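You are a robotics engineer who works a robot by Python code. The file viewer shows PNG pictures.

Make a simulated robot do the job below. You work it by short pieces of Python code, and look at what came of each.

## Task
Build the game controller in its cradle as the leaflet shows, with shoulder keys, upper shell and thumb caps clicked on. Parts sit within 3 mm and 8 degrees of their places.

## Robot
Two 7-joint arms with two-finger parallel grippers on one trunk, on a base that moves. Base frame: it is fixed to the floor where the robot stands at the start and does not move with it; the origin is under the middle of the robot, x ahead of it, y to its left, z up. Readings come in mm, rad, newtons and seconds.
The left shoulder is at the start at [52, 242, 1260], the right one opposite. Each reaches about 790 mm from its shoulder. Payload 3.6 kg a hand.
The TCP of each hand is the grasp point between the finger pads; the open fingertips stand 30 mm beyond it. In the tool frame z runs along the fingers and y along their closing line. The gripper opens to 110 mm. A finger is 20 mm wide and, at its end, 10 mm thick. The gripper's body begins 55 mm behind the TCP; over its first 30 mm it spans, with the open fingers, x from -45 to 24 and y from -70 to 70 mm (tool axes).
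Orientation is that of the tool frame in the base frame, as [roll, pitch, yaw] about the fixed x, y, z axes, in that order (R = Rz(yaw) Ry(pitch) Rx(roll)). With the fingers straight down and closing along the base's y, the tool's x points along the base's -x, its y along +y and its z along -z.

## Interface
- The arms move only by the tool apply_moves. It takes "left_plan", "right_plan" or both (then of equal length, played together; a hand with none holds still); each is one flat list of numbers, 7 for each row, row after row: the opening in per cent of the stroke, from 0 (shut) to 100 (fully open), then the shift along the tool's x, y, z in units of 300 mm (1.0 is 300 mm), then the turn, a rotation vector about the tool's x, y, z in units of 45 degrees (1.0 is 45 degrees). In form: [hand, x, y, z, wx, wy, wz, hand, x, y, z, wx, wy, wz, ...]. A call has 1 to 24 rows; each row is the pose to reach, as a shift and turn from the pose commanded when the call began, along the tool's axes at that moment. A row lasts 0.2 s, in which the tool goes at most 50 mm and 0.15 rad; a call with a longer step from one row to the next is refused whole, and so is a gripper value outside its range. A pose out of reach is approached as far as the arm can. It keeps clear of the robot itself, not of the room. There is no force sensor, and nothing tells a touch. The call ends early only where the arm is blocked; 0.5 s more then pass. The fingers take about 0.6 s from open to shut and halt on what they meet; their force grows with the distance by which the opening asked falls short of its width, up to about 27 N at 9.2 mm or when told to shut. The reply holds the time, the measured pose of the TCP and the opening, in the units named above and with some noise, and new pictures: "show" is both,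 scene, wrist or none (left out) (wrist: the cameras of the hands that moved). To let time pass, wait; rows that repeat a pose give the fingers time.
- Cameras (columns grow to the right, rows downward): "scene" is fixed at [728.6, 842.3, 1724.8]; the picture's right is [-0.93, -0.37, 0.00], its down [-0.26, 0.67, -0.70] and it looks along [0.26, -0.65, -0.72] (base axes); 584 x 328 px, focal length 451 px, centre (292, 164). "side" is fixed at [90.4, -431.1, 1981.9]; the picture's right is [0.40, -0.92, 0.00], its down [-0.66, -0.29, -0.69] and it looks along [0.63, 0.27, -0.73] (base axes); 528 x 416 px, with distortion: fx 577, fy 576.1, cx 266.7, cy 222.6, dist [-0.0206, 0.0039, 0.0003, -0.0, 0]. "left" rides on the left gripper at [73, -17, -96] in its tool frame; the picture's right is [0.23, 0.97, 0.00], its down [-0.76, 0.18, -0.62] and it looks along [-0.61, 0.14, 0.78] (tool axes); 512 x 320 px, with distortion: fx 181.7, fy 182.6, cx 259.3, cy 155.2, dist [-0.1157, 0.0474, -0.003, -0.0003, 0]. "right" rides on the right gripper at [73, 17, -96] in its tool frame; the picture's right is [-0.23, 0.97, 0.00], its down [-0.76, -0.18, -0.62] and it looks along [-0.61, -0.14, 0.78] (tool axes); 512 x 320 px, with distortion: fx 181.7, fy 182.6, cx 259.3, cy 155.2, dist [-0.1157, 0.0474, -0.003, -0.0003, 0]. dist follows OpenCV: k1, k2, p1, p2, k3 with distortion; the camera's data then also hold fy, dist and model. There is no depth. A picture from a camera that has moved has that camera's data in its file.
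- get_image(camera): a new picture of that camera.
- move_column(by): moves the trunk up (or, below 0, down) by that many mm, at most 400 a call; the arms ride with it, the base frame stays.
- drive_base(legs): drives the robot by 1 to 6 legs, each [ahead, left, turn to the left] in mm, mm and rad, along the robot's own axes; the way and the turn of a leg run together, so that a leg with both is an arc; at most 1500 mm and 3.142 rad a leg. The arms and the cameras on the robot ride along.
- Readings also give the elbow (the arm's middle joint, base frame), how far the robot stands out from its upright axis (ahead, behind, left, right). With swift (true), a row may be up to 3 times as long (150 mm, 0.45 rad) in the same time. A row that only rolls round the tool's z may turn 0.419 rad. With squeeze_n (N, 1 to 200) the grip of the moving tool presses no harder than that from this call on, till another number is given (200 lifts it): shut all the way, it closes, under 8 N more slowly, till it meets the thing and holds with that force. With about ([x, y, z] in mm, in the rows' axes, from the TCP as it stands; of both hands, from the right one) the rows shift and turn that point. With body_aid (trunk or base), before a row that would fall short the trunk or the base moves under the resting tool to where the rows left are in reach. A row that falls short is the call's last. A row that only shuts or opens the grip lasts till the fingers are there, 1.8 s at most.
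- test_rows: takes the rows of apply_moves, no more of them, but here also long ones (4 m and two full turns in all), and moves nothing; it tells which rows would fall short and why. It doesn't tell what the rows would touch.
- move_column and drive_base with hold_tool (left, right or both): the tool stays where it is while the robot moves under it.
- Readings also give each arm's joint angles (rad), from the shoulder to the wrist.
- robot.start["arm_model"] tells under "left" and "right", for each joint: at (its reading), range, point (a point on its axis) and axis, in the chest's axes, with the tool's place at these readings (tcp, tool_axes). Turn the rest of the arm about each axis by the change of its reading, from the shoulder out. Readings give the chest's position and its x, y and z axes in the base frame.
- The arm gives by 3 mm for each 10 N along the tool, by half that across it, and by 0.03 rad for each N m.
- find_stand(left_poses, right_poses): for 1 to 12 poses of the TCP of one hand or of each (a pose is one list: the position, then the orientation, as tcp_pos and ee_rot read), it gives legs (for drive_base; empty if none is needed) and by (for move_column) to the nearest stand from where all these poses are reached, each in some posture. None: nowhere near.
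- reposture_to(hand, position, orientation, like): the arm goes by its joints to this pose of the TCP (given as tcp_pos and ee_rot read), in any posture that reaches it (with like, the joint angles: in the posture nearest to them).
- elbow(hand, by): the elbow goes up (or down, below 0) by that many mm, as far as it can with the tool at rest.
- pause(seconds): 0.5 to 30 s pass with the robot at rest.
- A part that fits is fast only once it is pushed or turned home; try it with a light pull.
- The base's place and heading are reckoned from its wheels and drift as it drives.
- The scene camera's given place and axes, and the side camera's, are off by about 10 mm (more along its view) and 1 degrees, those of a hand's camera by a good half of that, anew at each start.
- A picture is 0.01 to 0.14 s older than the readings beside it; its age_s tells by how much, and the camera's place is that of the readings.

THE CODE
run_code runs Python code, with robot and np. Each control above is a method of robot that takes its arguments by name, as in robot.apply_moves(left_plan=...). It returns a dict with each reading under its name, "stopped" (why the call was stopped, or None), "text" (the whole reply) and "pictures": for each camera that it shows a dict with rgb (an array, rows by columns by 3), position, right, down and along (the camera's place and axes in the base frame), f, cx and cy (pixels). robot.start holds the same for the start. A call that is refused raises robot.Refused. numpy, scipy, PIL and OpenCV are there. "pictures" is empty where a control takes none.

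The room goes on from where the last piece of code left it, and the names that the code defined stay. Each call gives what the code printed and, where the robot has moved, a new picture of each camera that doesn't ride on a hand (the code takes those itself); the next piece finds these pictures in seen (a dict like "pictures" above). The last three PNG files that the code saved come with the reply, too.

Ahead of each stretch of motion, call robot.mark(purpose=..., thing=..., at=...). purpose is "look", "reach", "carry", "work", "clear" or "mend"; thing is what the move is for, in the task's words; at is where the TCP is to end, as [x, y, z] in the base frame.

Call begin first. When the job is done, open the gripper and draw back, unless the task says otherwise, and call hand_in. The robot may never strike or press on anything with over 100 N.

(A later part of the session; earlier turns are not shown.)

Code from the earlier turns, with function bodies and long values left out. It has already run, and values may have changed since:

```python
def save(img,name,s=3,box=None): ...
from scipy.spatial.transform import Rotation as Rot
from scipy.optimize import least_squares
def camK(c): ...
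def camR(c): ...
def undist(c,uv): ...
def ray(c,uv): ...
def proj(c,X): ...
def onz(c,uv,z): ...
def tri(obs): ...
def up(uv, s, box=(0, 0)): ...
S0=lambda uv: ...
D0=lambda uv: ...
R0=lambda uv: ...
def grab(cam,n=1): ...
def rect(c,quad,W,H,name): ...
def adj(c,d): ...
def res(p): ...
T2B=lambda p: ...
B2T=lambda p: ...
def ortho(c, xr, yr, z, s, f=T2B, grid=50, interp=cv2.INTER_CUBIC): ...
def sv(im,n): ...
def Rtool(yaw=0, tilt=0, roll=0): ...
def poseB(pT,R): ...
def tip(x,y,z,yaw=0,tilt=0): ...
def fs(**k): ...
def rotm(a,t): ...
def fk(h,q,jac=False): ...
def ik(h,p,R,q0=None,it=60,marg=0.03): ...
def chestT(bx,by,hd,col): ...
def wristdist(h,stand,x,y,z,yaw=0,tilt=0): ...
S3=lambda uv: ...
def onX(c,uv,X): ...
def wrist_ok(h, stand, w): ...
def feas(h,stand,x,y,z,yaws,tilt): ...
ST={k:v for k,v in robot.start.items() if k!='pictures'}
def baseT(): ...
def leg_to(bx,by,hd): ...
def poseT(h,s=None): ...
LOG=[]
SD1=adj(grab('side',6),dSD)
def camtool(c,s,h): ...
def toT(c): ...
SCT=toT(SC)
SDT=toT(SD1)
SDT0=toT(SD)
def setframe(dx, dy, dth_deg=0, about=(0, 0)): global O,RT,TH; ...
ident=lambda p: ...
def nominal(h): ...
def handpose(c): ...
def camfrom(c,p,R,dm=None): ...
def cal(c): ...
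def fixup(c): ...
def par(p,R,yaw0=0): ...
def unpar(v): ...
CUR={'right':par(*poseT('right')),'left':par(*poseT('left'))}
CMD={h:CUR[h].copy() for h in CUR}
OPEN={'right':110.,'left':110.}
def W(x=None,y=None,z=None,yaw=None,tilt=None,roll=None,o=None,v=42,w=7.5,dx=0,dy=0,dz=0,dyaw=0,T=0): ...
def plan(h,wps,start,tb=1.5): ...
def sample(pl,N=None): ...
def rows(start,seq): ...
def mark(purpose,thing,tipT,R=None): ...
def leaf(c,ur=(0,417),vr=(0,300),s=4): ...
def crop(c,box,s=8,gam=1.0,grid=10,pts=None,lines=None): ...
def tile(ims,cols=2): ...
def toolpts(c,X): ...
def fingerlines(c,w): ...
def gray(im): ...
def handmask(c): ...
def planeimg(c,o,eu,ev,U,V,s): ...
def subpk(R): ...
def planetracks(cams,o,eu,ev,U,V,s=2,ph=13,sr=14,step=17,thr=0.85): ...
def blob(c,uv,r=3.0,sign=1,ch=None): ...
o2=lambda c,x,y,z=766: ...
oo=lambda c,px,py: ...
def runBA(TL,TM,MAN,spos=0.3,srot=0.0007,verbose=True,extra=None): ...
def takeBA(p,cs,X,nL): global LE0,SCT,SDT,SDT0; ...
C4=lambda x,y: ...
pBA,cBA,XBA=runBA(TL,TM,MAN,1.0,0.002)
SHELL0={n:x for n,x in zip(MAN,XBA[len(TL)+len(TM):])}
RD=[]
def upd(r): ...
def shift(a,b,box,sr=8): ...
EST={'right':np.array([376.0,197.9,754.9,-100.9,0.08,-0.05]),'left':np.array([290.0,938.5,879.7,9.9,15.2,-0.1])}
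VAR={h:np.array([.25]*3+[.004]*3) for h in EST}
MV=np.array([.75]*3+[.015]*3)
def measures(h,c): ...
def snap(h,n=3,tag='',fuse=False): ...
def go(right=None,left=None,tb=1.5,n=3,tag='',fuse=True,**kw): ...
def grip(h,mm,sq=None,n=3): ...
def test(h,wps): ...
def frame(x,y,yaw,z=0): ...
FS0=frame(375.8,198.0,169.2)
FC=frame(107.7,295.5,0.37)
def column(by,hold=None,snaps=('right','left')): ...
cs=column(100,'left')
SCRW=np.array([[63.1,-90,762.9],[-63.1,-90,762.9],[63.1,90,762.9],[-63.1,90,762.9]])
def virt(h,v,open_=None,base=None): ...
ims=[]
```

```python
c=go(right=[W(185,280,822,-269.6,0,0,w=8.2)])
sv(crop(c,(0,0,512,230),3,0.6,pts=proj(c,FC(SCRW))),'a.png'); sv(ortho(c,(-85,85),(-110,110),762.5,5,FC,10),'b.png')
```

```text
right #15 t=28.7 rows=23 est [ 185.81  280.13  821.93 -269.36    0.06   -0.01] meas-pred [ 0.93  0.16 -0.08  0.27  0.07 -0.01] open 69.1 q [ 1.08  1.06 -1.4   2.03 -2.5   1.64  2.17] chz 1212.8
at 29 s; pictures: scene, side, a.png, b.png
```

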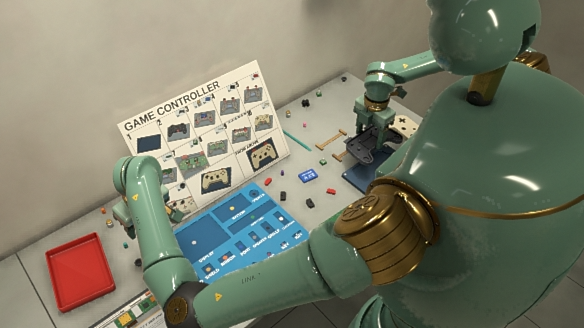

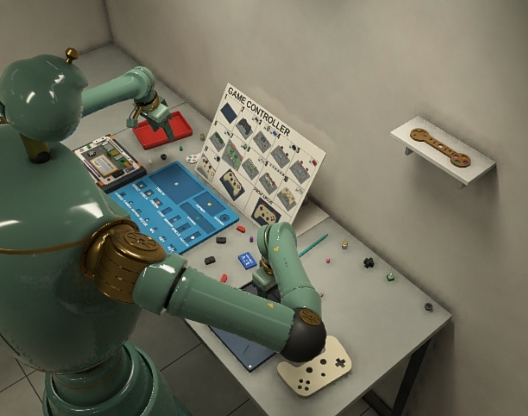

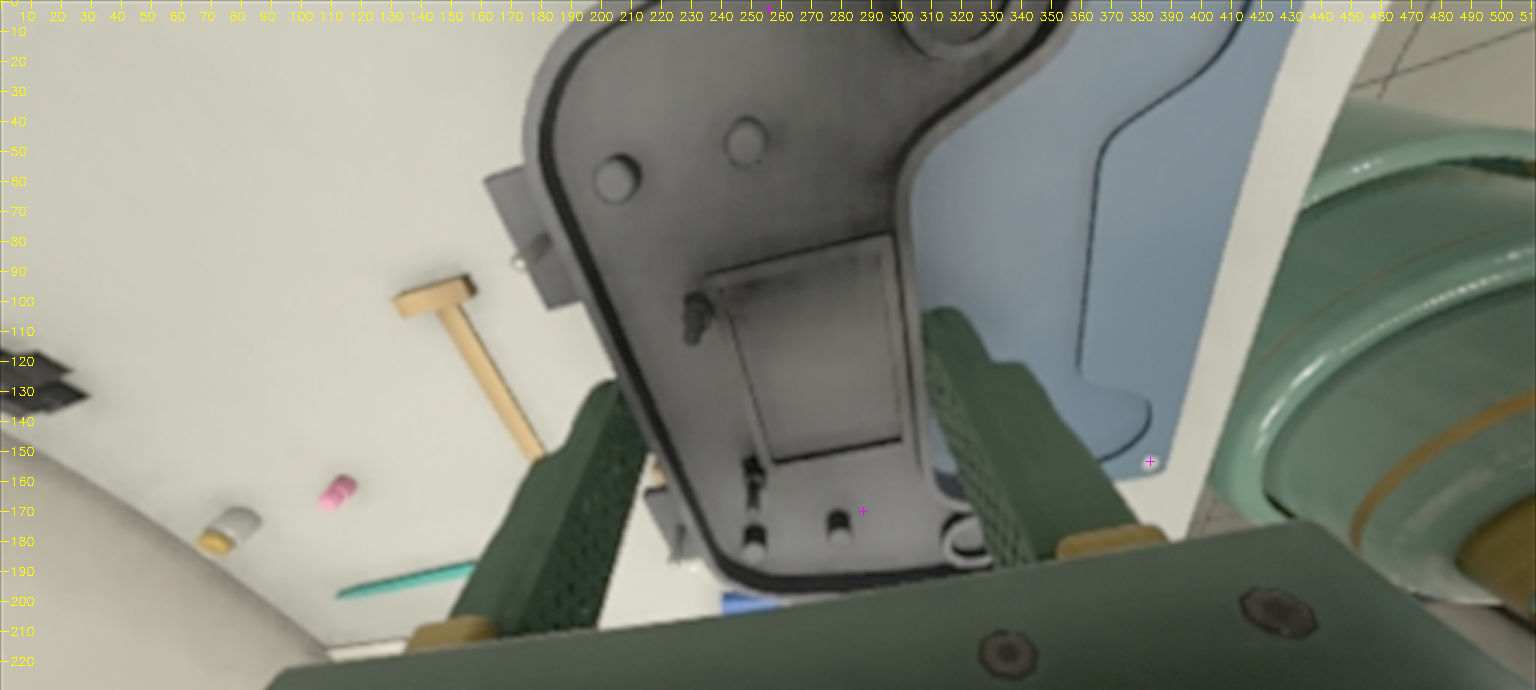

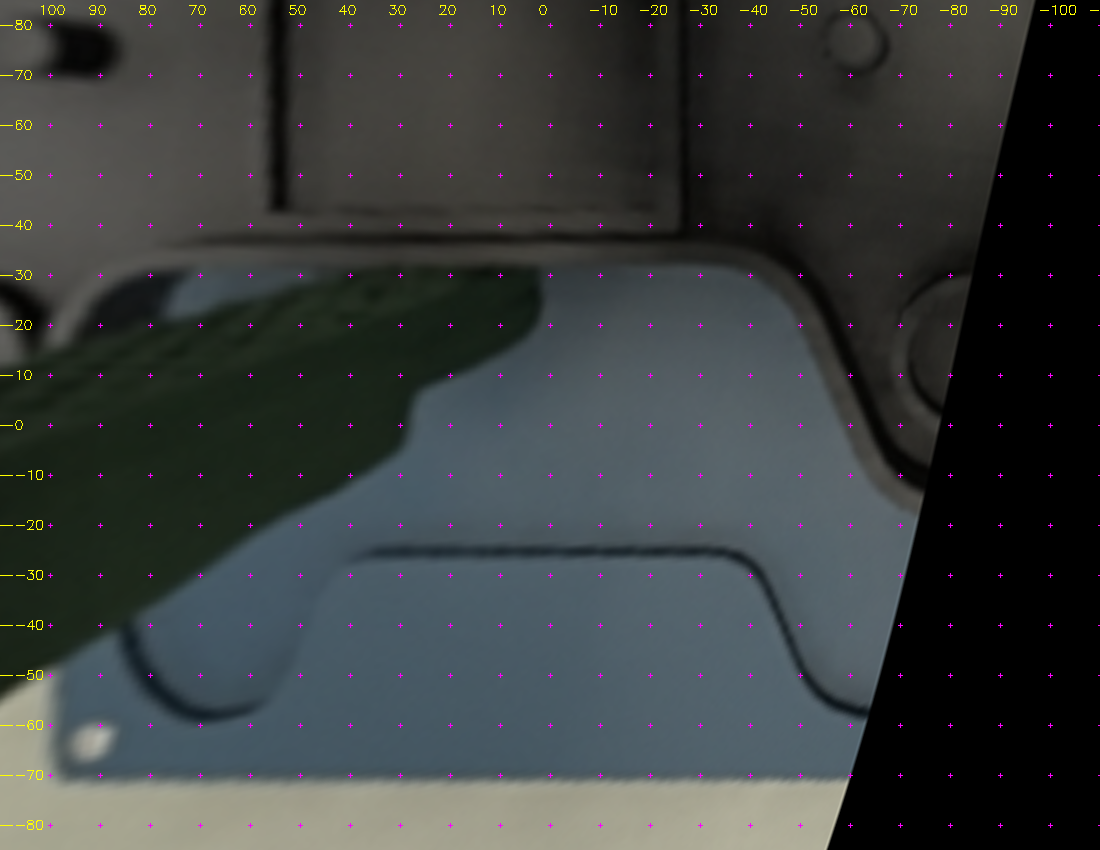

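```python
from scipy.ndimage import map_coordinates, gaussian_filter
from scipy.interpolate import CubicSpline
def edgeimg(c,sig=0.6):
    im=(c['rgb'].astype(np.float32)/255)**1.6*255
    return [gaussian_filter(im[...,k],sig) for k in range(3)]
def search(E,uv,nrm,r,pol=None,minc=2.0):
    t=np.arange(-r-0.5,r+0.51,0.25); pts=uv[:,None,:]+t[None,:,None]*nrm[:,None,:]; tg=np.c_[-nrm[:,1],nrm[:,0]]
    prof=np.stack([np.mean([map_coordinates(e,[pts[...,1]+a*tg[:,1:2],pts[...,0]+a*tg[:,0:1]],order=3,prefilter=False,mode='nearest') for a in(-.7,0,.7)],0) for e in E],-1)
    g=(prof[:,2:]-prof[:,:-2])/0.5; t=t[1:-1]; m=np.linalg.norm(g,axis=2)/1.73
    if pol is not None: m=np.where((pol[:,None]==0)|(np.sign(g.sum(2))==pol[:,None]),m,0)
    k=np.argmax((m*np.exp(-0.5*(t/(1.2*r))**2))[:,1:-1],1)+1; i=np.arange(len(k))
    for _ in range(2): k=np.clip(k+(m[i,k+1]>m[i,k])*1-(m[i,k-1]>m[i,k])*1,1,len(t)-2)
    a,b,d=m[i,k-1],m[i,k],m[i,k+1]; ok=(b>=a)&(b>=d)&(b>minc)
    off=t[k]+0.25*np.clip((a-d)/np.where(np.abs(a-2*b+d)>1e-6,2*(a-2*b+d),1),-1,1)
    return off,b*ok
def efit(cams,model,p0,sig,rs=(4,2.5,1.5,1.2),masks=None,pts=None,ret=False,minc=2.0):
    """model(p,i,c)->(cam,[(Nx3 curve, polarity)]); polarity +1: brighter to the picture's right-hand normal"""
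    p=np.array(p0,float); p0=p.copy(); sig=np.array(sig,float); fr=np.where(sig>0)[0]
    Es=[edgeimg(c) for c in cams]; Ms=masks or [handmask(c) for c in cams]
    def pr(p,i):
        c,cv=model(p,i,cams[i]); uv=[proj(c,x) for x,_ in cv]; return uv,[s for _,s in cv]
    for r in rs:
        D=[]
        for i in range(len(cams)):
            uv,pol=pr(p,i); tg=np.concatenate([np.gradient(u,axis=0) for u in uv]); tg/=np.linalg.norm(tg,axis=1,keepdims=True)+1e-9
            nrm=np.c_[-tg[:,1],tg[:,0]]; pol=np.concatenate([np.full(len(u),s) for u,s in zip(uv,pol)]); uv=np.concatenate(uv)
            H_,W_=Ms[i].shape; ii=np.round(uv).astype(int); ins=(ii[:,0]>1)&(ii[:,0]<W_-2)&(ii[:,1]>1)&(ii[:,1]<H_-2)
            ins&=Ms[i][ii[:,1].clip(0,H_-1),ii[:,0].clip(0,W_-1)]>0
            off,m=search(Es[i],uv,nrm,r,pol,minc); ok=ins&(m>0); D.append((ok,(uv+off[:,None]*nrm)[ok],nrm[ok],np.clip(m[ok]/8,0,1)))
        def f(x):
            q=p.copy(); q[fr]=x; out=[]
            for i,(ok,t,nrm,w) in enumerate(D):
                e=((np.concatenate(pr(q,i)[0])[ok]-t)*nrm).sum(1)/0.3; s=max(r/2.5,0.6)*1.5
                out.append(w*np.sign(e)*s*np.sqrt(np.log1p((e/s)**2)))
            if pts: out.append(pts(q))
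            return np.r_[np.concatenate(out),(x-p0[fr])/sig[fr]]
        so=least_squares(f,p[fr],diff_step=None,x_scale=sig[fr],method='lm',max_nfev=40*(len(fr)+1)); p[fr]=so.x
    sd=np.zeros(len(p)); sd[fr]=np.sqrt(np.diag(np.linalg.inv(so.jac.T@so.jac)))
    res=np.concatenate([((np.concatenate(pr(p,i)[0])[ok]-t)*nrm).sum(1) for i,(ok,t,nrm,w) in enumerate(D)])
    efit.sd=sd; efit.info='n=%d med=%.2fpx'%(len(res),np.median(np.abs(res))); efit.lines=[pr(p,i)[0] for i in range(len(cams))]; efit.D=D
    return p
def circ(x,y,z,r,a0=0,a1=360,n=28):
    a=np.radians(np.linspace(a0,a1,n)); return np.c_[x+r*np.cos(a),y+r*np.sin(a),np.full(n,z)]
def seg(a,b,n=None,trim=0):
    a,b=np.array(a,float),np.array(b,float); L=np.linalg.norm(b-a); n=n or max(3,int(L/1.5)); t=np.linspace(trim/L,1-trim/L,n); return a+t[:,None]*(b-a)
def moved(c,d):  # camera moved by d=(dx,dy,dz,yaw deg about the fingertips)
    Rz=Rot.from_euler('z',d[3] if len(d)>3 else 0,degrees=True).as_matrix(); tipp=c['p']+30*c['R'][:,2]
    c=dict(c); c['p']=tipp+np.array(d[:3])+Rz@(c['p']-tipp); c['R']=Rz@c['R']; return cal(c)
# shell outline: half, from the front centre round the left side to the back centre
CP=np.array([(35.6,0),(35.6,25),(35.6,48),(34.8,58),(30,68),(20,75),(5,78.5),(-15,81.5),(-35,83.5),(-50,83.5),(-61,79),(-66.3,69),(-64,58),(-54,51),(-42,46),(-35.5,40),(-34,30),(-34,15),(-34,0)],float)
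def outline(cp,step=2.0,off=0):
    full=np.r_[cp,(cp[1:-1]*[1,-1])[::-1],cp[:1]]; c0=np.r_[CP,(CP[1:-1]*[1,-1])[::-1],CP[:1]]; s=np.r_[0,np.cumsum(np.linalg.norm(np.diff(c0,axis=0),axis=1))]
    cs=CubicSpline(s,full,bc_type='periodic'); t=np.arange(0,s[-1],step); d=cs(t,1); d/=np.linalg.norm(d,axis=1,keepdims=True)
    return cs(t)+off*np.c_[d[:,1],-d[:,0]]
tg=np.gradient(CP,axis=0); tg/=np.linalg.norm(tg,axis=1,keepdims=True); CN=np.c_[tg[:,1],-tg[:,0]]; CN[0]=(1,0); CN[-1]=(-1,0)
Z3=lambda xy,z: np.c_[xy,np.full(len(xy),z)]
def shellcurves(g,dz=0):
    # g: rim z, ring x,y,z,ri,ro, post1 x,y, post2 x,y, post z, post r, outline offsets
    cv=[(Z3(outline(CP+CN*g[12:,None]),g[0]+dz),0)]
    for s in(-1,1):
        cv+=[(circ(g[1],s*g[2],g[3]+dz,g[4]),0),(circ(g[1],s*g[2],g[3]+dz,g[5]),0),(circ(g[6],s*g[7],g[10]+dz,g[11],n=16),0),(circ(g[8],s*g[9],g[10]+dz,g[11],n=16),0)]
    return cv
G0=np.r_[760.5,-47,67,758,8.3,10.8,19.7,52,-6.3,52,760.5,3.5,np.zeros(len(CP))]
views=[cBA[7],cBA[9],cBA[2],cal(LOG[11])]; views[3]=moved(cBA[9],[1.2,0,-2.8]); views[3]['rgb']=LOG[11]['rgb']; views[3]['open']=74
def mdl(p,i,c):
    F=frame(*p[:3]); return moved(c,p[3+3*i:6+3*i]),[(F(x),s) for x,s in shellcurves(p[15:])]
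p=efit(views,mdl,np.r_[375.8,198,169.2,np.zeros(12),G0],np.r_[.01,1,1,[.3]*3,[.4]*3,[.5]*3,[.5]*3,[1.5]*4,.5,.5,[1.5]*5,.4,[1.2]*len(CP)],rs=(2.5,2,1.5,1.2))
print(p[:15],efit.info); print(p[15:27]); print(efit.sd[15:27]); print(p[27:]); GS=p[15:].copy(); pS=p.copy()
sv(tile([crop(views[1],(150,0,370,205),4,0.6,lines=efit.lines[1]),crop(views[0],(195,0,340,150),5,0.6,lines=efit.lines[0])]),'a.png')
```

```text
[375.8  197.89 169.22  -0.62   0.43   0.71   0.13  -0.08  -0.6    0.42  -0.56  -0.9    1.27  -0.47  -0.37] n=856 med=0.21px
[760.18 -46.32  66.85 758.57   8.84  10.78  19.51  52.46  -6.42  52.52 762.37   3.73]
[0.4  0.21 0.19 0.46 0.08 0.08 0.21 0.15 0.19 0.15 0.45 0.04]
[ 2.65 -0.61 -0.83 -0.78  0.69  0.71  1.33  1.92  1.37  0.47  0.61  0.28  1.07  1.28  0.96 -0.19  0.14  0.38  0.05]
at 29 s; pictures: a.png
```

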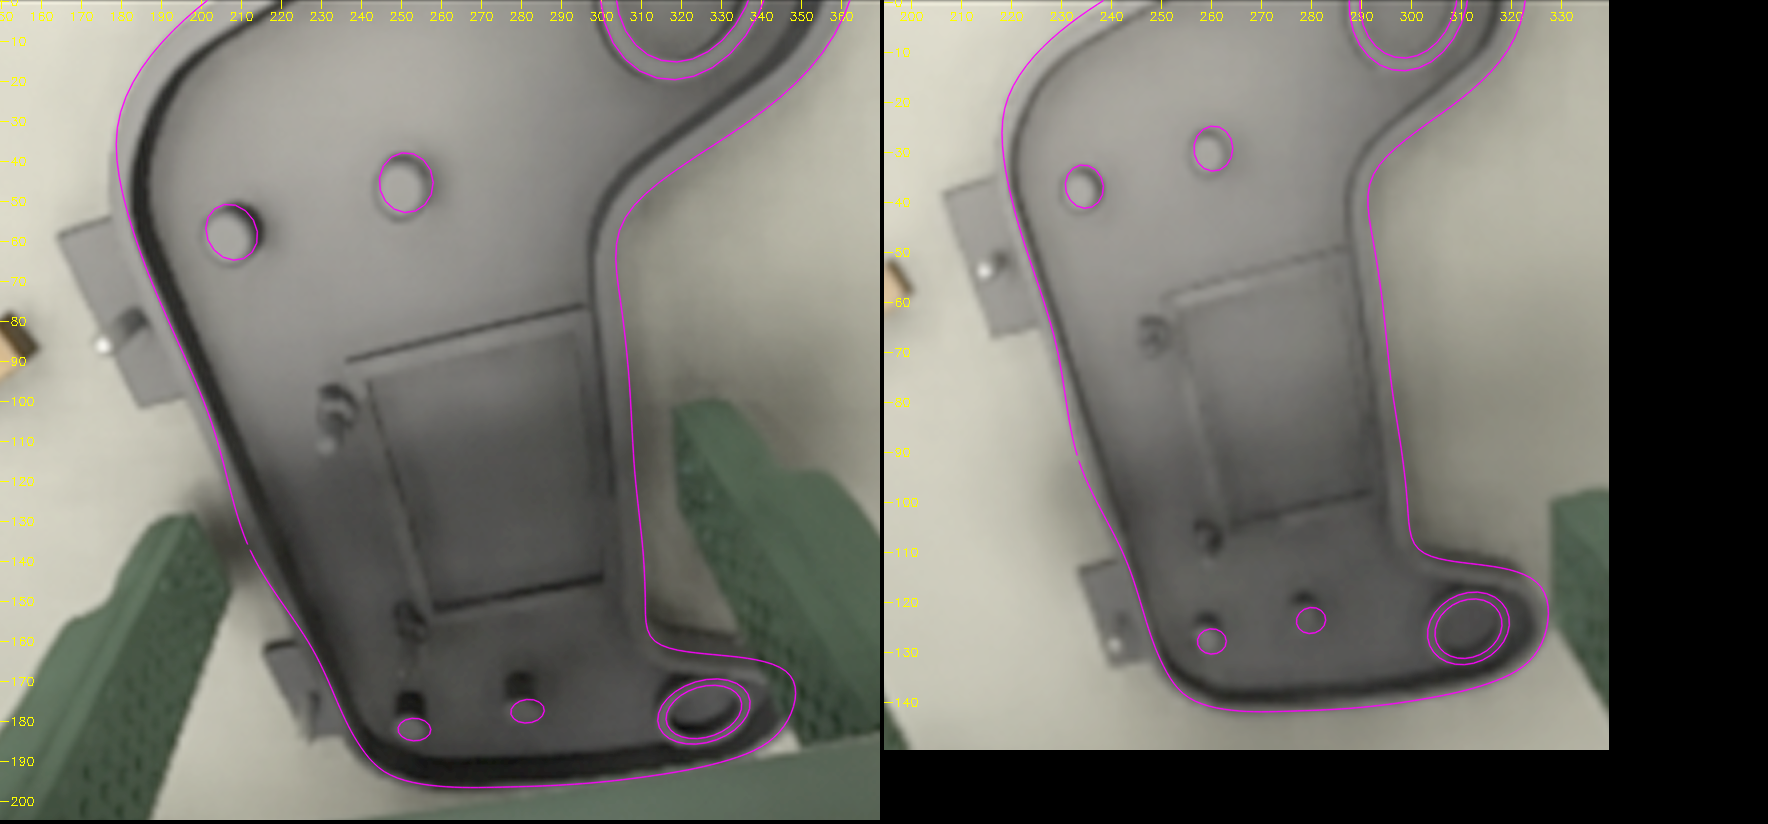

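```python
c=go(right=[W(117.4,295.6,790,-269.63,0,0,v=30),W(z=771,v=14)])
def rectc(hx,hy,z,trim=4,step=2.0):
    P_=[(hx,-hy),(hx,hy),(-hx,hy),(-hx,-hy)]
    return [seg((*P_[i],z),(*P_[(i+1)%4],z),int(np.linalg.norm(np.subtract(P_[i],P_[(i+1)%4]))/step),trim) for i in range(4)]
FS=lambda p: FC(np.array(p,float)+[9.2,0,0])
ln=[proj(c,FC(x)) for x in rectc(71,98,762.5)]+[(proj(c,FS(Z3(outline(CP,off=2.0),762.5))),1)]
sv(crop(c,(100,0,430,215),4,0.6,lines=ln,pts=proj(c,FC(SCRW))),'a.png')
```

```text
right #16 t=30.3 rows=6 est [ 116.47  295.15  771.43 -269.75    0.07    0.03] meas-pred [-1.86 -0.9   0.86 -0.23  0.15  0.06] open 69.1 q [ 0.89  1.06 -1.45  2.15 -2.69  1.55  2.39] chz 1212.8
at 30 s; pictures: scene, side, a.png
```

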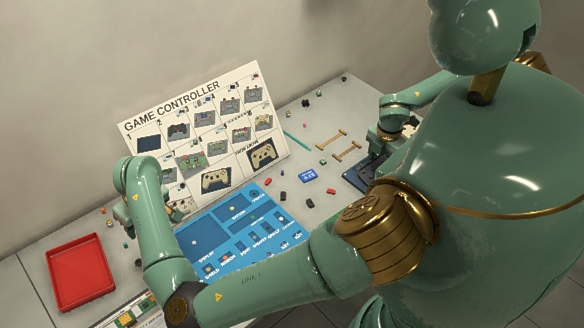

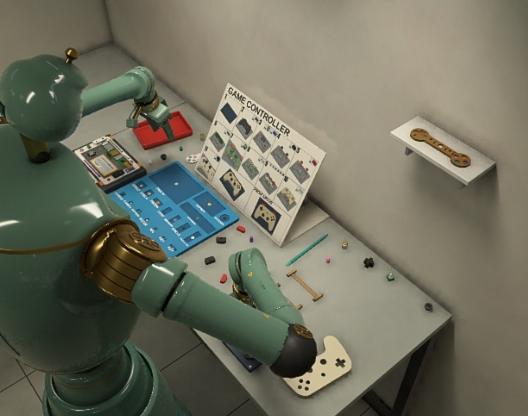

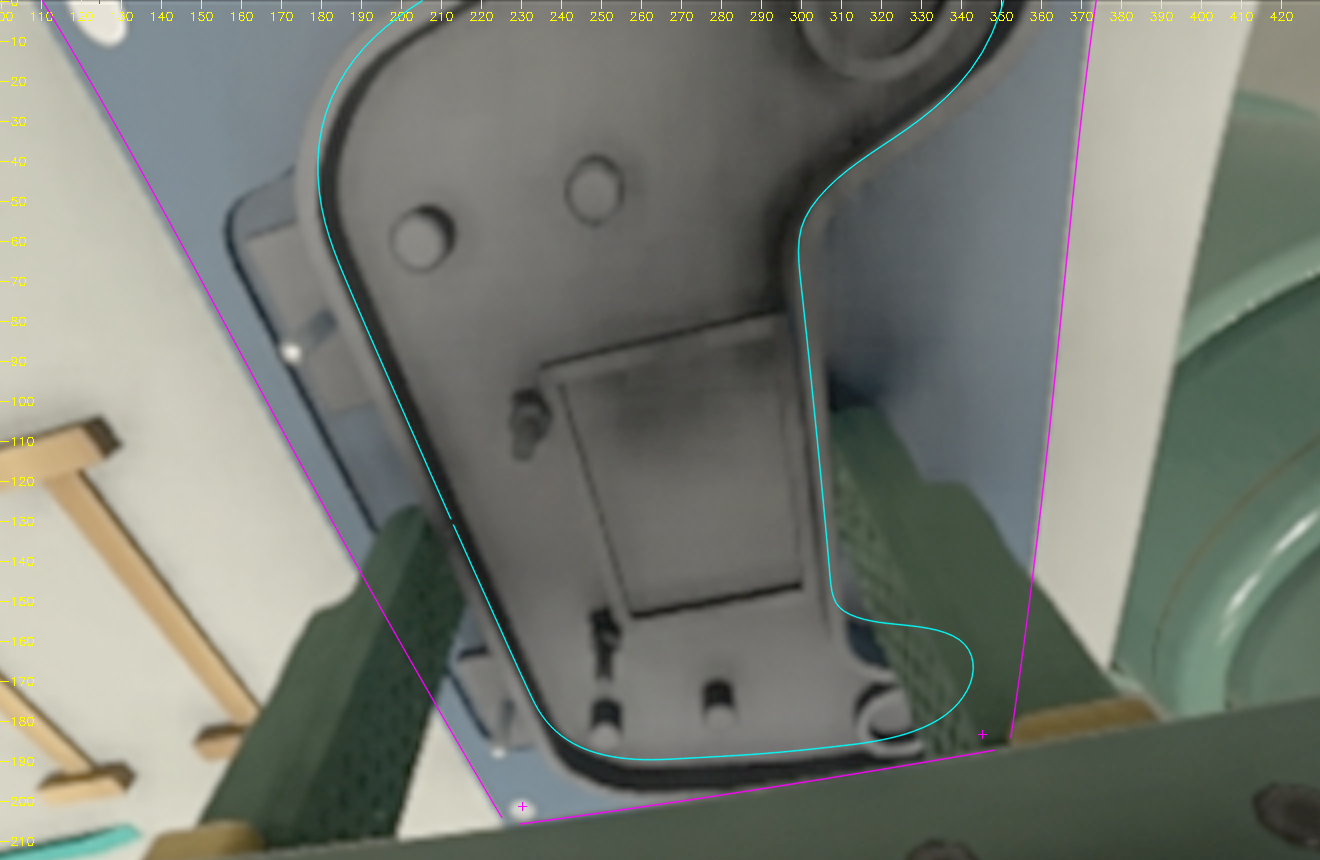

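```python
v=[cBA[7],cal(LOG[13]),cal(LOG[15]),cal(LOG[16])]
sc_obs=[(0,0,blob(v[0],(131.2,142.8),3.5)),(0,1,blob(v[0],(80.4,169.6),3)),(1,0,blob(v[1],R0((388,426)),3.5)),(1,1,blob(v[1],R0((238,503)),3)),(2,3,blob(v[2],R0((1150,463)),3.5)),(3,2,blob(v[3],(230.3,202),4))]
def scr(g): return np.array([[g[3],-g[4],g[2]+g[5]],[-g[3],-g[4],g[2]+g[5]],[g[3],g[4],g[2]+g[5]],[-g[3],g[4],g[2]+g[5]]])
def mdl(p,i,c):
    F=frame(*p[:3]); g=p[19:]; e=rectc(g[0],g[1],g[2]); 
    use=[[2,3],[2,3],[2,1],[0,2]][i]
    cv=[(F(e[k]),0) for k in use]
    if i<2: cv.append((F(seg((g[0],-95,750.3),(g[0],60,750.3))),0))
    return moved(c,p[3+4*i:7+4*i]),cv
def pts(p):
    F=frame(*p[:3]); S=F(scr(p[19:]))
    return np.concatenate([(proj(moved(v[i],p[3+4*i:7+4*i]),S[k])[0]-uv)/0.15 for i,k,uv in sc_obs])
p=efit(v,mdl,np.r_[107.7,295.5,0.37,np.zeros(16),70.5,97.5,762.3,63.1,90,0.5],np.r_[1,1,.3,[.5,.5,.5,.08]*4,2,2,1,.3,.3,.4],rs=(3,2,1.5),pts=pts)
print(p[:3],p[3:19].reshape(4,4),p[19:],efit.sd[19:],efit.info,pts(p)*.15,sep='\n')
F=frame(*p[:3]); print('tip in cradle frame',F.inv(EST['right'][:3]+p[15:18]),EST['right'][3]+p[18]-p[2])
```

```text
Traceback (most recent call last):
  File "code36", line 14, in <module>
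    p=efit(v,mdl,np.r_[107.7,295.5,0.37,np.zeros(16),70.5,97.5,762.3,63.1,90,0.5],np.r_[1,1,.3,[.5,.5,.5,.08]*4,2,2,1,.3,.3,.4],rs=(3,2,1.5),pts=pts)
  File "code34", line 38, in efit
    so=least_squares(f,p[fr],diff_step=None,x_scale=sig[fr],method='lm',max_nfev=40*(len(fr)+1)); p[fr]=so.x
  File "code34", line 34, in f
    e=((np.concatenate(pr(q,i)[0])[ok]-t)*nrm).sum(1)/0.3; s=max(r/2.5,0.6)*1.5
        ~~~~~~~~~~~~~~~~~~~~~~~~~~^^^^
IndexError: boolean index did not match indexed array along axis 0; size of axis is 273 but size of corresponding boolean axis is 270
at 30 s; pictures: none, as the robot has not moved
```

```python
def rectc(hx,hy,z,trim=4,n=(80,60)):
    P_=[(hx,-hy),(hx,hy),(-hx,hy),(-hx,-hy)]
    return [seg((*P_[i],z),(*P_[(i+1)%4],z),n[i%2],trim) for i in range(4)]
def mdl(p,i,c):
    F=frame(*p[:3]); g=p[19:]; e=rectc(g[0],g[1],g[2]); 
    use=[[2,3],[2,3],[2,1],[0,2]][i]
    cv=[(F(e[k]),0) for k in use]
    if i<2: cv.append((F(seg((g[0],-95,750.3),(g[0],60,750.3),60)),0))
    return moved(c,p[3+4*i:7+4*i]),cv
p=efit(v,mdl,np.r_[107.7,295.5,0.37,np.zeros(16),70.5,97.5,762.3,63.1,90,0.5],np.r_[1,1,.3,[.5,.5,.5,.08]*4,2,2,1,.3,.3,.4],rs=(3,2,1.5),pts=pts)
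print(p[:3],p[3:19].reshape(4,4),p[19:],efit.sd[19:],efit.info,pts(p)*.15,sep='\n')
F=frame(*p[:3]); print('tip in cradle frame',F.inv(EST['right'][:3]+p[15:18]),EST['right'][3]+p[18]-p[2])
```

```text
[107.52 295.76   0.47]
[[ 1.08  0.48  0.03 -0.07]
 [ 0.12 -0.23 -1.69  0.04]
 [-0.18 -0.25 -0.28  0.06]
 [-0.96 -0.08 -0.29 -0.11]]
[ 72.05  98.27 761.18  63.37  90.18   1.97]
[0.26 0.26 0.36 0.14 0.23 0.2 ]
n=453 med=0.08px
[ 0.05  0.47 -0.32  0.6   0.02  0.56  0.69 -2.63  0.54  0.1  -0.27  0.14]
tip in cradle frame [  7.98  -0.75 771.14] -270.33538374261065
at 30 s; pictures: none, as the robot has not moved
```

```python
sc_obs=[o for j,o in enumerate(sc_obs) if j!=3]
p=efit(v,mdl,np.r_[107.7,295.5,0.37,np.zeros(16),70.5,97.5,762.3,63.1,90,0.5],np.r_[1,1,.3,[.5,.5,.5,.08]*4,2,2,1,.3,.3,.4],rs=(3,2,1.5),pts=pts)
print(p[:3],p[3:19].reshape(4,4),p[19:],efit.sd[19:],efit.info,pts(p)*.15,sep='\n')
F=frame(*p[:3]); print('tip in cradle frame',F.inv(EST['right'][:3]+p[15:18]),EST['right'][3]+p[18]-p[2])
sv(tile([crop(v[3],(105,0,185,80),8,lines=efit.lines[3]),crop(v[3],(330,0,410,80),8,lines=efit.lines[3]),crop(v[0],(70,100,150,180),8,lines=efit.lines[0]),crop(v[2],(340,100,420,180),8,lines=efit.lines[2])]),'a.png')
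```

```text
[107.57 295.83   0.42]
[[ 0.38  0.37  0.05 -0.  ]
 [ 0.56 -0.26 -0.35  0.07]
 [-0.05 -0.38 -0.37 -0.02]
 [-0.87  0.2  -0.95 -0.08]]
[ 71.1   98.51 762.23  62.77  90.08   0.48]
[0.26 0.27 0.36 0.14 0.23 0.21]
n=450 med=0.06px
[ 0.01  0.05 -0.05 -0.1   0.07 -0.    0.08 -0.04  0.02  0.02]
tip in cradle frame [  8.03  -0.54 770.48] -270.2493347258699
at 30 s; pictures: a.png
```

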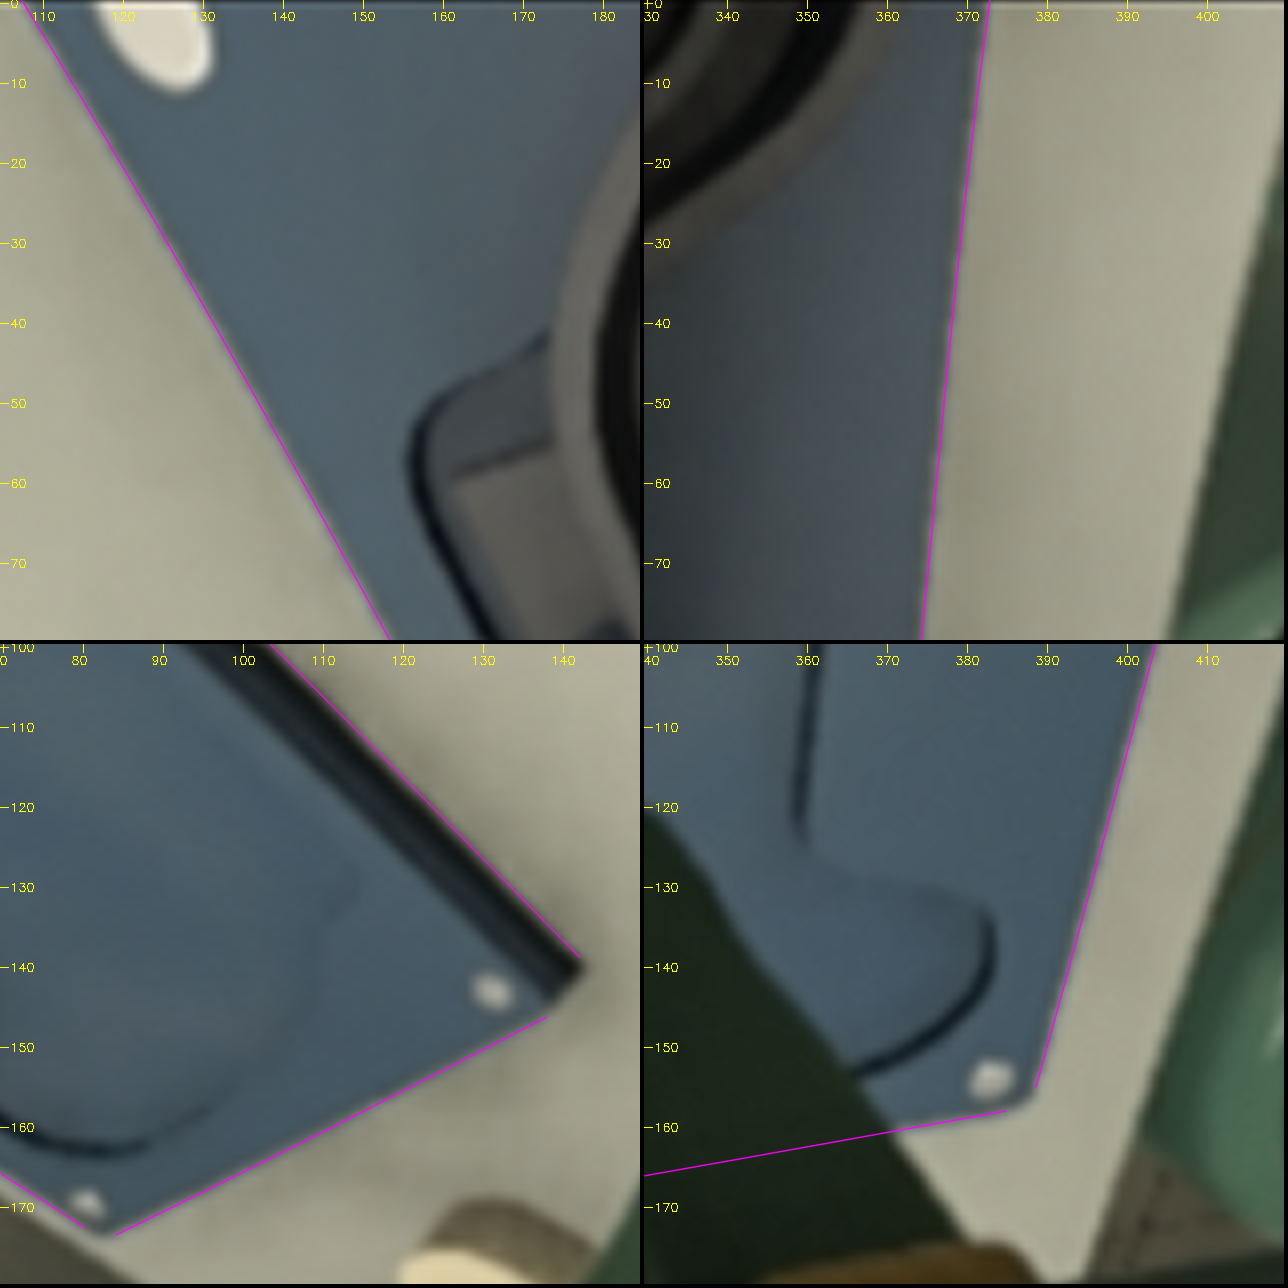

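```python
FC=frame(107.57,295.83,0.42); CG=np.array([70.85,98.2,762.2,62.8,90.1,0.5])
def edgeimg(c,sig=0.5):
    im=c['rgb'].astype(np.float32); return [gaussian_filter(im[...,k],sig) for k in range(3)]
def setest(h,d,c=None,var=0.04):
    EST[h]=EST[h]+np.r_[d[:3],d[3] if len(d)>3 else 0,0,0]; VAR[h][:3]=var
    if c is not None: L=LOG[c['id']]; L['par']=EST[h].copy(); L['p'],L['R']=unpar(EST[h]); return cal(L)
setest('right',p[15:19],c)
t=FC([9.75,0,0])
c=go(right=[W(t[0],t[1],769.5,-269.58,0,0,T=1.2),W(z=762.8,v=3.5)],tb=1,fuse=False)
def fitcradle(c,edges=(0,1,2,3),screws=(),rs=(3,2,1.5),sig=(1.5,1.5,1.5,.2),mask=None,extra=None):
    S=FC(scr(CG)); e=[FC(x) for x in rectc(*CG[:3])]
    ob=[(k,blob(c,uv if uv is not None else proj(c,S[k])[0],r)) for k,uv,r in screws]
    pt=(lambda q: np.concatenate([(proj(moved(c,q),S[k])[0]-uv)/0.12 for k,uv in ob])) if ob else None
    d=efit([c],lambda q,i,c:(moved(c,q),[(e[k],0) for k in edges]+(extra or [])),np.zeros(4),sig,rs=rs,pts=pt,masks=None if mask is None else [mask])
    print('cradle fit',d,'sd',efit.sd,efit.info,pt(d)*.12 if pt else ''); return d
d=fitcradle(c,(0,2)); print(FC.inv(EST['right'][:3]+d[:3]))
print(shift(LOG[16],LOG[-1],(195,30,260,72)),shift(LOG[16],LOG[-1],(240,160,290,195)))
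sv(crop(c,(100,0,430,215),4,0.6),'a.png')
```

```text
right #17 t=31.4 rows=5 est [ 117.32  295.9   762.8  -269.58    0.      0.  ] meas-pred [ 2.7  -0.02  2.28 -0.31  0.19  0.01] open 69.1 q [ 0.88  1.04 -1.45  2.12 -2.69  1.54  2.38] chz 1212.8
cradle fit [ 1.91  0.01  0.99 -0.25] sd [0.05 1.5  0.05 0.06] n=70 med=0.06px 
[ 11.66  -0.01 763.79]
(array([0.01, 0.02], dtype=float32), 0.9973005056381226) (array([0.02, 0.02], dtype=float32), 0.9991514682769775)
at 31 s; pictures: scene, side, a.png
```

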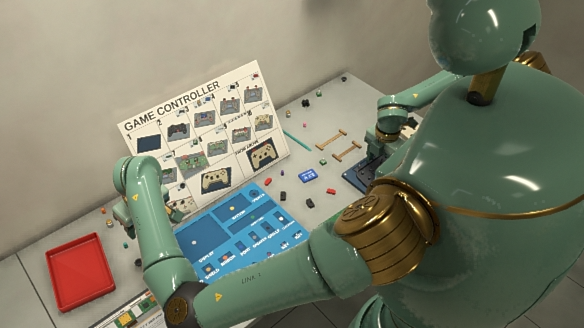

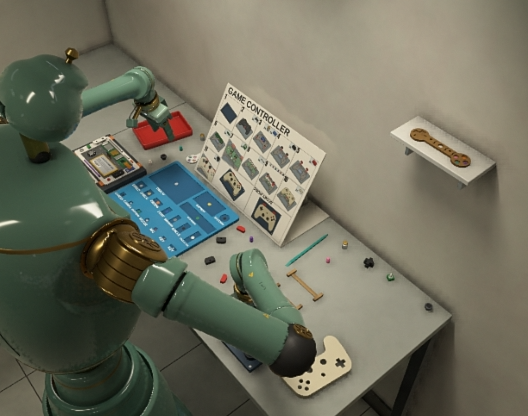

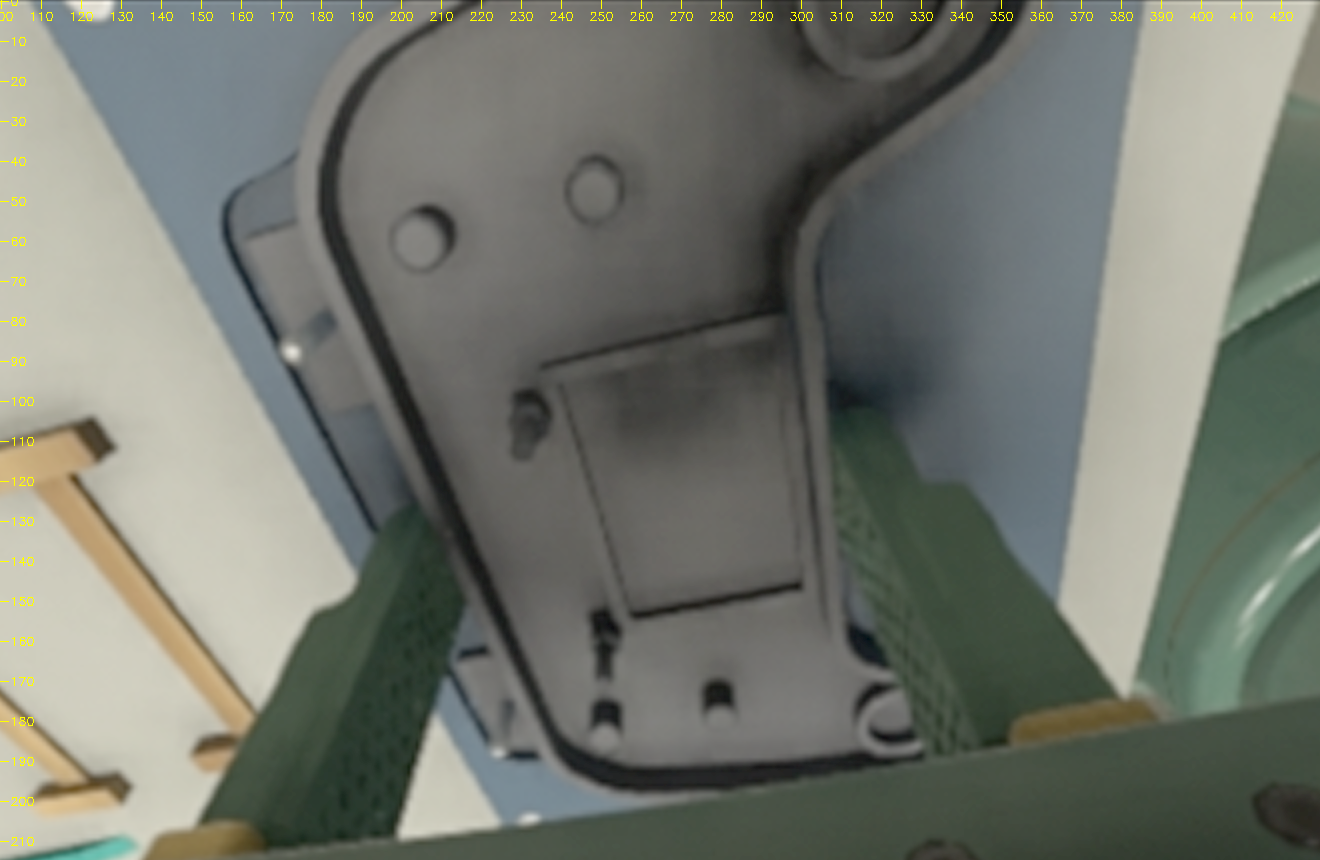

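```python
ERR=[]
def logerr(h,d,note=''): ERR.append((h,len(LOG)-1,np.array(d),note))
setest('right',[d[0],0,d[2],d[3]],c)
c=go(right=[W(dx=-1.3,dz=-0.8,dyaw=0.15,T=1)],tb=1,fuse=False)
d=fitcradle(c,(0,2)); print(FC.inv(EST['right'][:3]+d[:3]))
print(shift(LOG[16],LOG[-1],(195,30,260,72)),shift(LOG[16],LOG[-1],(240,160,290,195)))
print(np.array([r['right_joint angles'] for r in RD[-5:]])*1000)
```

```text
right #18 t=32.1 rows=2 est [ 117.93  295.9   762.99 -269.68    0.      0.  ] meas-pred [ 1.08  0.58  2.37  0.19  0.09 -0.18] open 69.1 q [ 0.88  1.04 -1.45  2.13 -2.69  1.54  2.38] chz 1212.9
cradle fit [0.58 0.   0.75 0.19] sd [0.05 1.5  0.05 0.06] n=69 med=0.06px 
[ 10.94  -0.01 763.74]
(array([0.  , 0.01], dtype=float32), 0.9970073103904724) (array([0.  , 0.08], dtype=float32), 0.9983310699462891)
[[ 1543.   798. -1752.  1114. -1972.  1497. -1374.]
 [ 1077.  1063. -1396.  2030. -2498.  1641.  2173.]
 [  892.  1059. -1452.  2150. -2686.  1553.  2389.]
 [  885.  1045. -1450.  2122. -2686.  1539.  2384.]
 [  883.  1045. -1454.  2126. -2693.  1541.  2384.]]
at 32 s; pictures: scene, side
```

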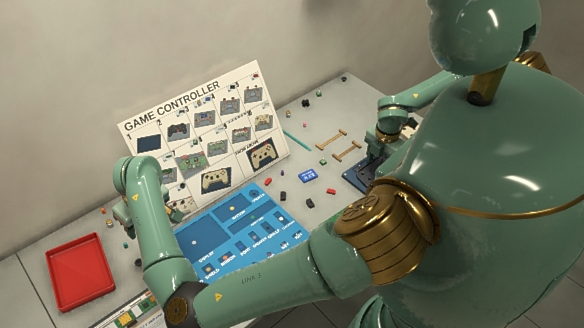

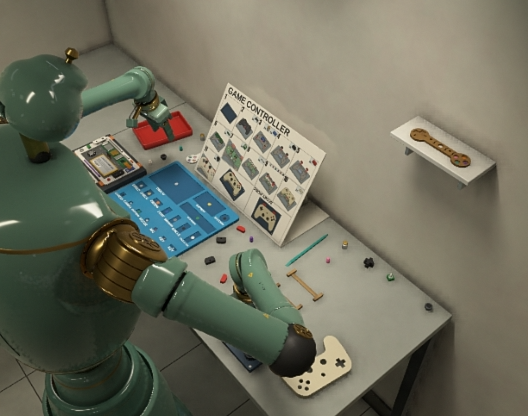

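```python
setest('right',[d[0],0,0,d[3]],c)
print(onz(SDT,oo(SDT0,0,0)*0+proj(SD1,np.array([0,0,0]))[0],757) if 0 else '')
mark('clear','lower shell',[118,296,800,-269.6,0,0])
c=go(right=[W(o=80,T=1.5),W(z=800,v=25)],tb=1,n=4)
d=fitcradle(c,(0,1,2),screws=[(0,None,7)]); setest('right',d,c); cS1=cal(LOG[-1])
sv(crop(cS1,(100,0,430,215),4,0.6),'a.png')
sv(tile([ortho(SDT,(20,330),(370,610),757,3,ident,20),ortho(SCT,(20,330),(370,610),757,3,ident,20)]),'b.png')
```

```text
right #19 t=33.3 rows=4 est [ 118.33  296.05  800.12 -269.45   -0.05    0.03] meas-pred [-1.45  1.13  0.91  0.1  -0.13  0.08] open 79.5 q [ 0.98  1.09 -1.46  2.22 -2.65  1.62  2.38] chz 1211.0
cradle fit [-1.85 -0.53  0.77 -0.05] sd [0.07 0.06 0.09 0.04] n=137 med=0.08px [-0.01 -0.11]
at 33 s; pictures: scene, side, a.png, b.png
```

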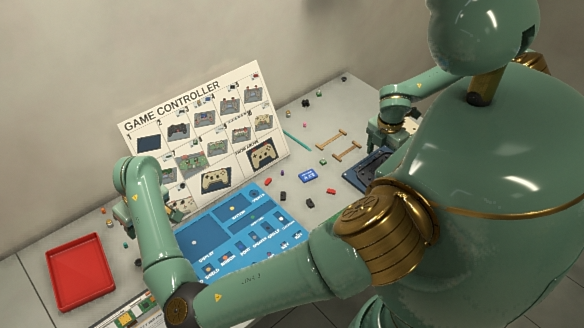

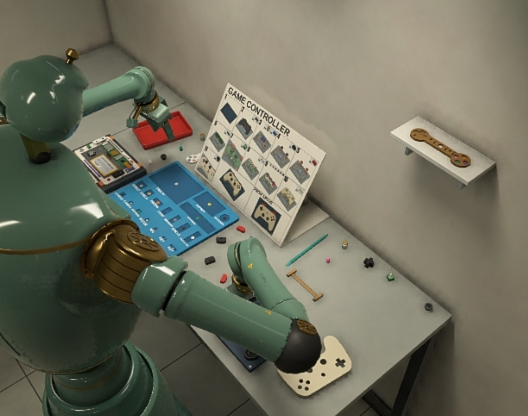

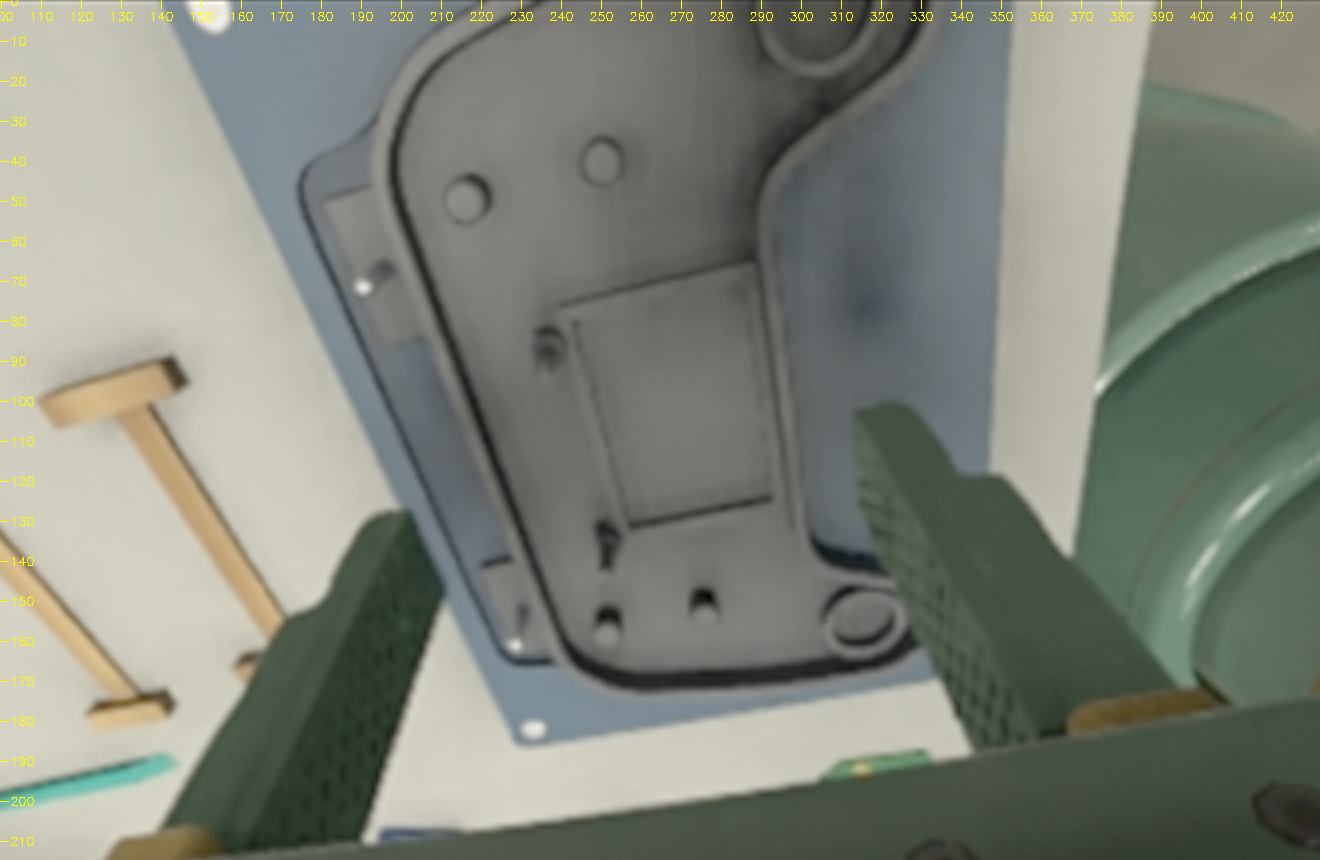

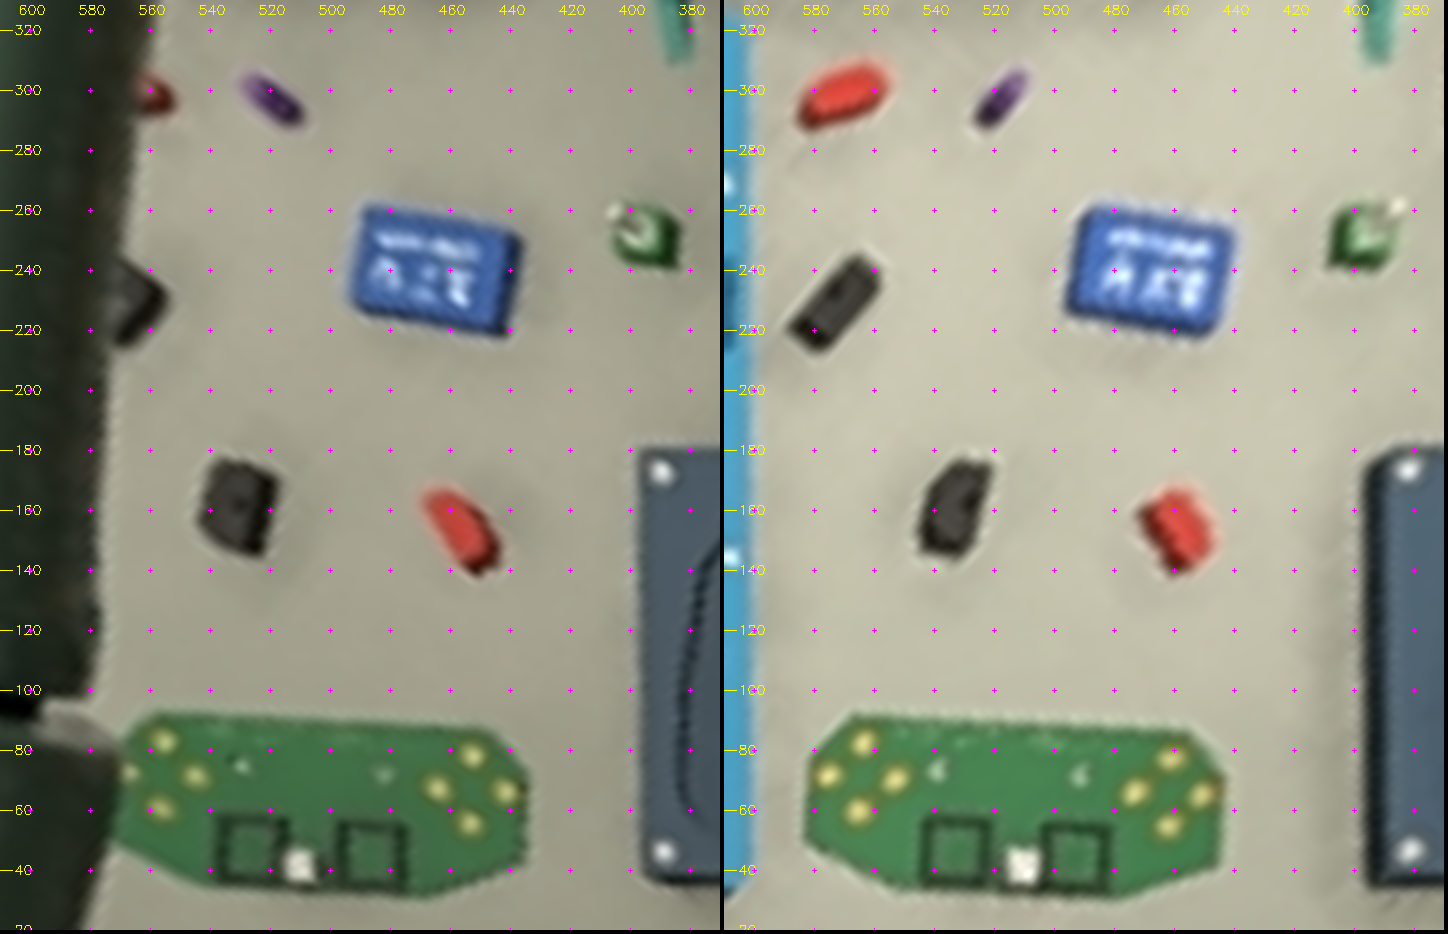

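```python
sv(tile([ortho(cS1,(-75,75),(-90,100),769.3,4.6,FC,10),ortho(cS1,(-75,75),(-90,100),762.2,4.6,FC,10)],2),'a.png')
print(np.array([r['right_joint angles'] for r in RD[-2:]])*1000)
```

```text
[[  883.  1045. -1454.  2126. -2693.  1541.  2384.]
 [  977.  1087. -1464.  2222. -2651.  1625.  2381.]]
at 33 s; pictures: a.png
```

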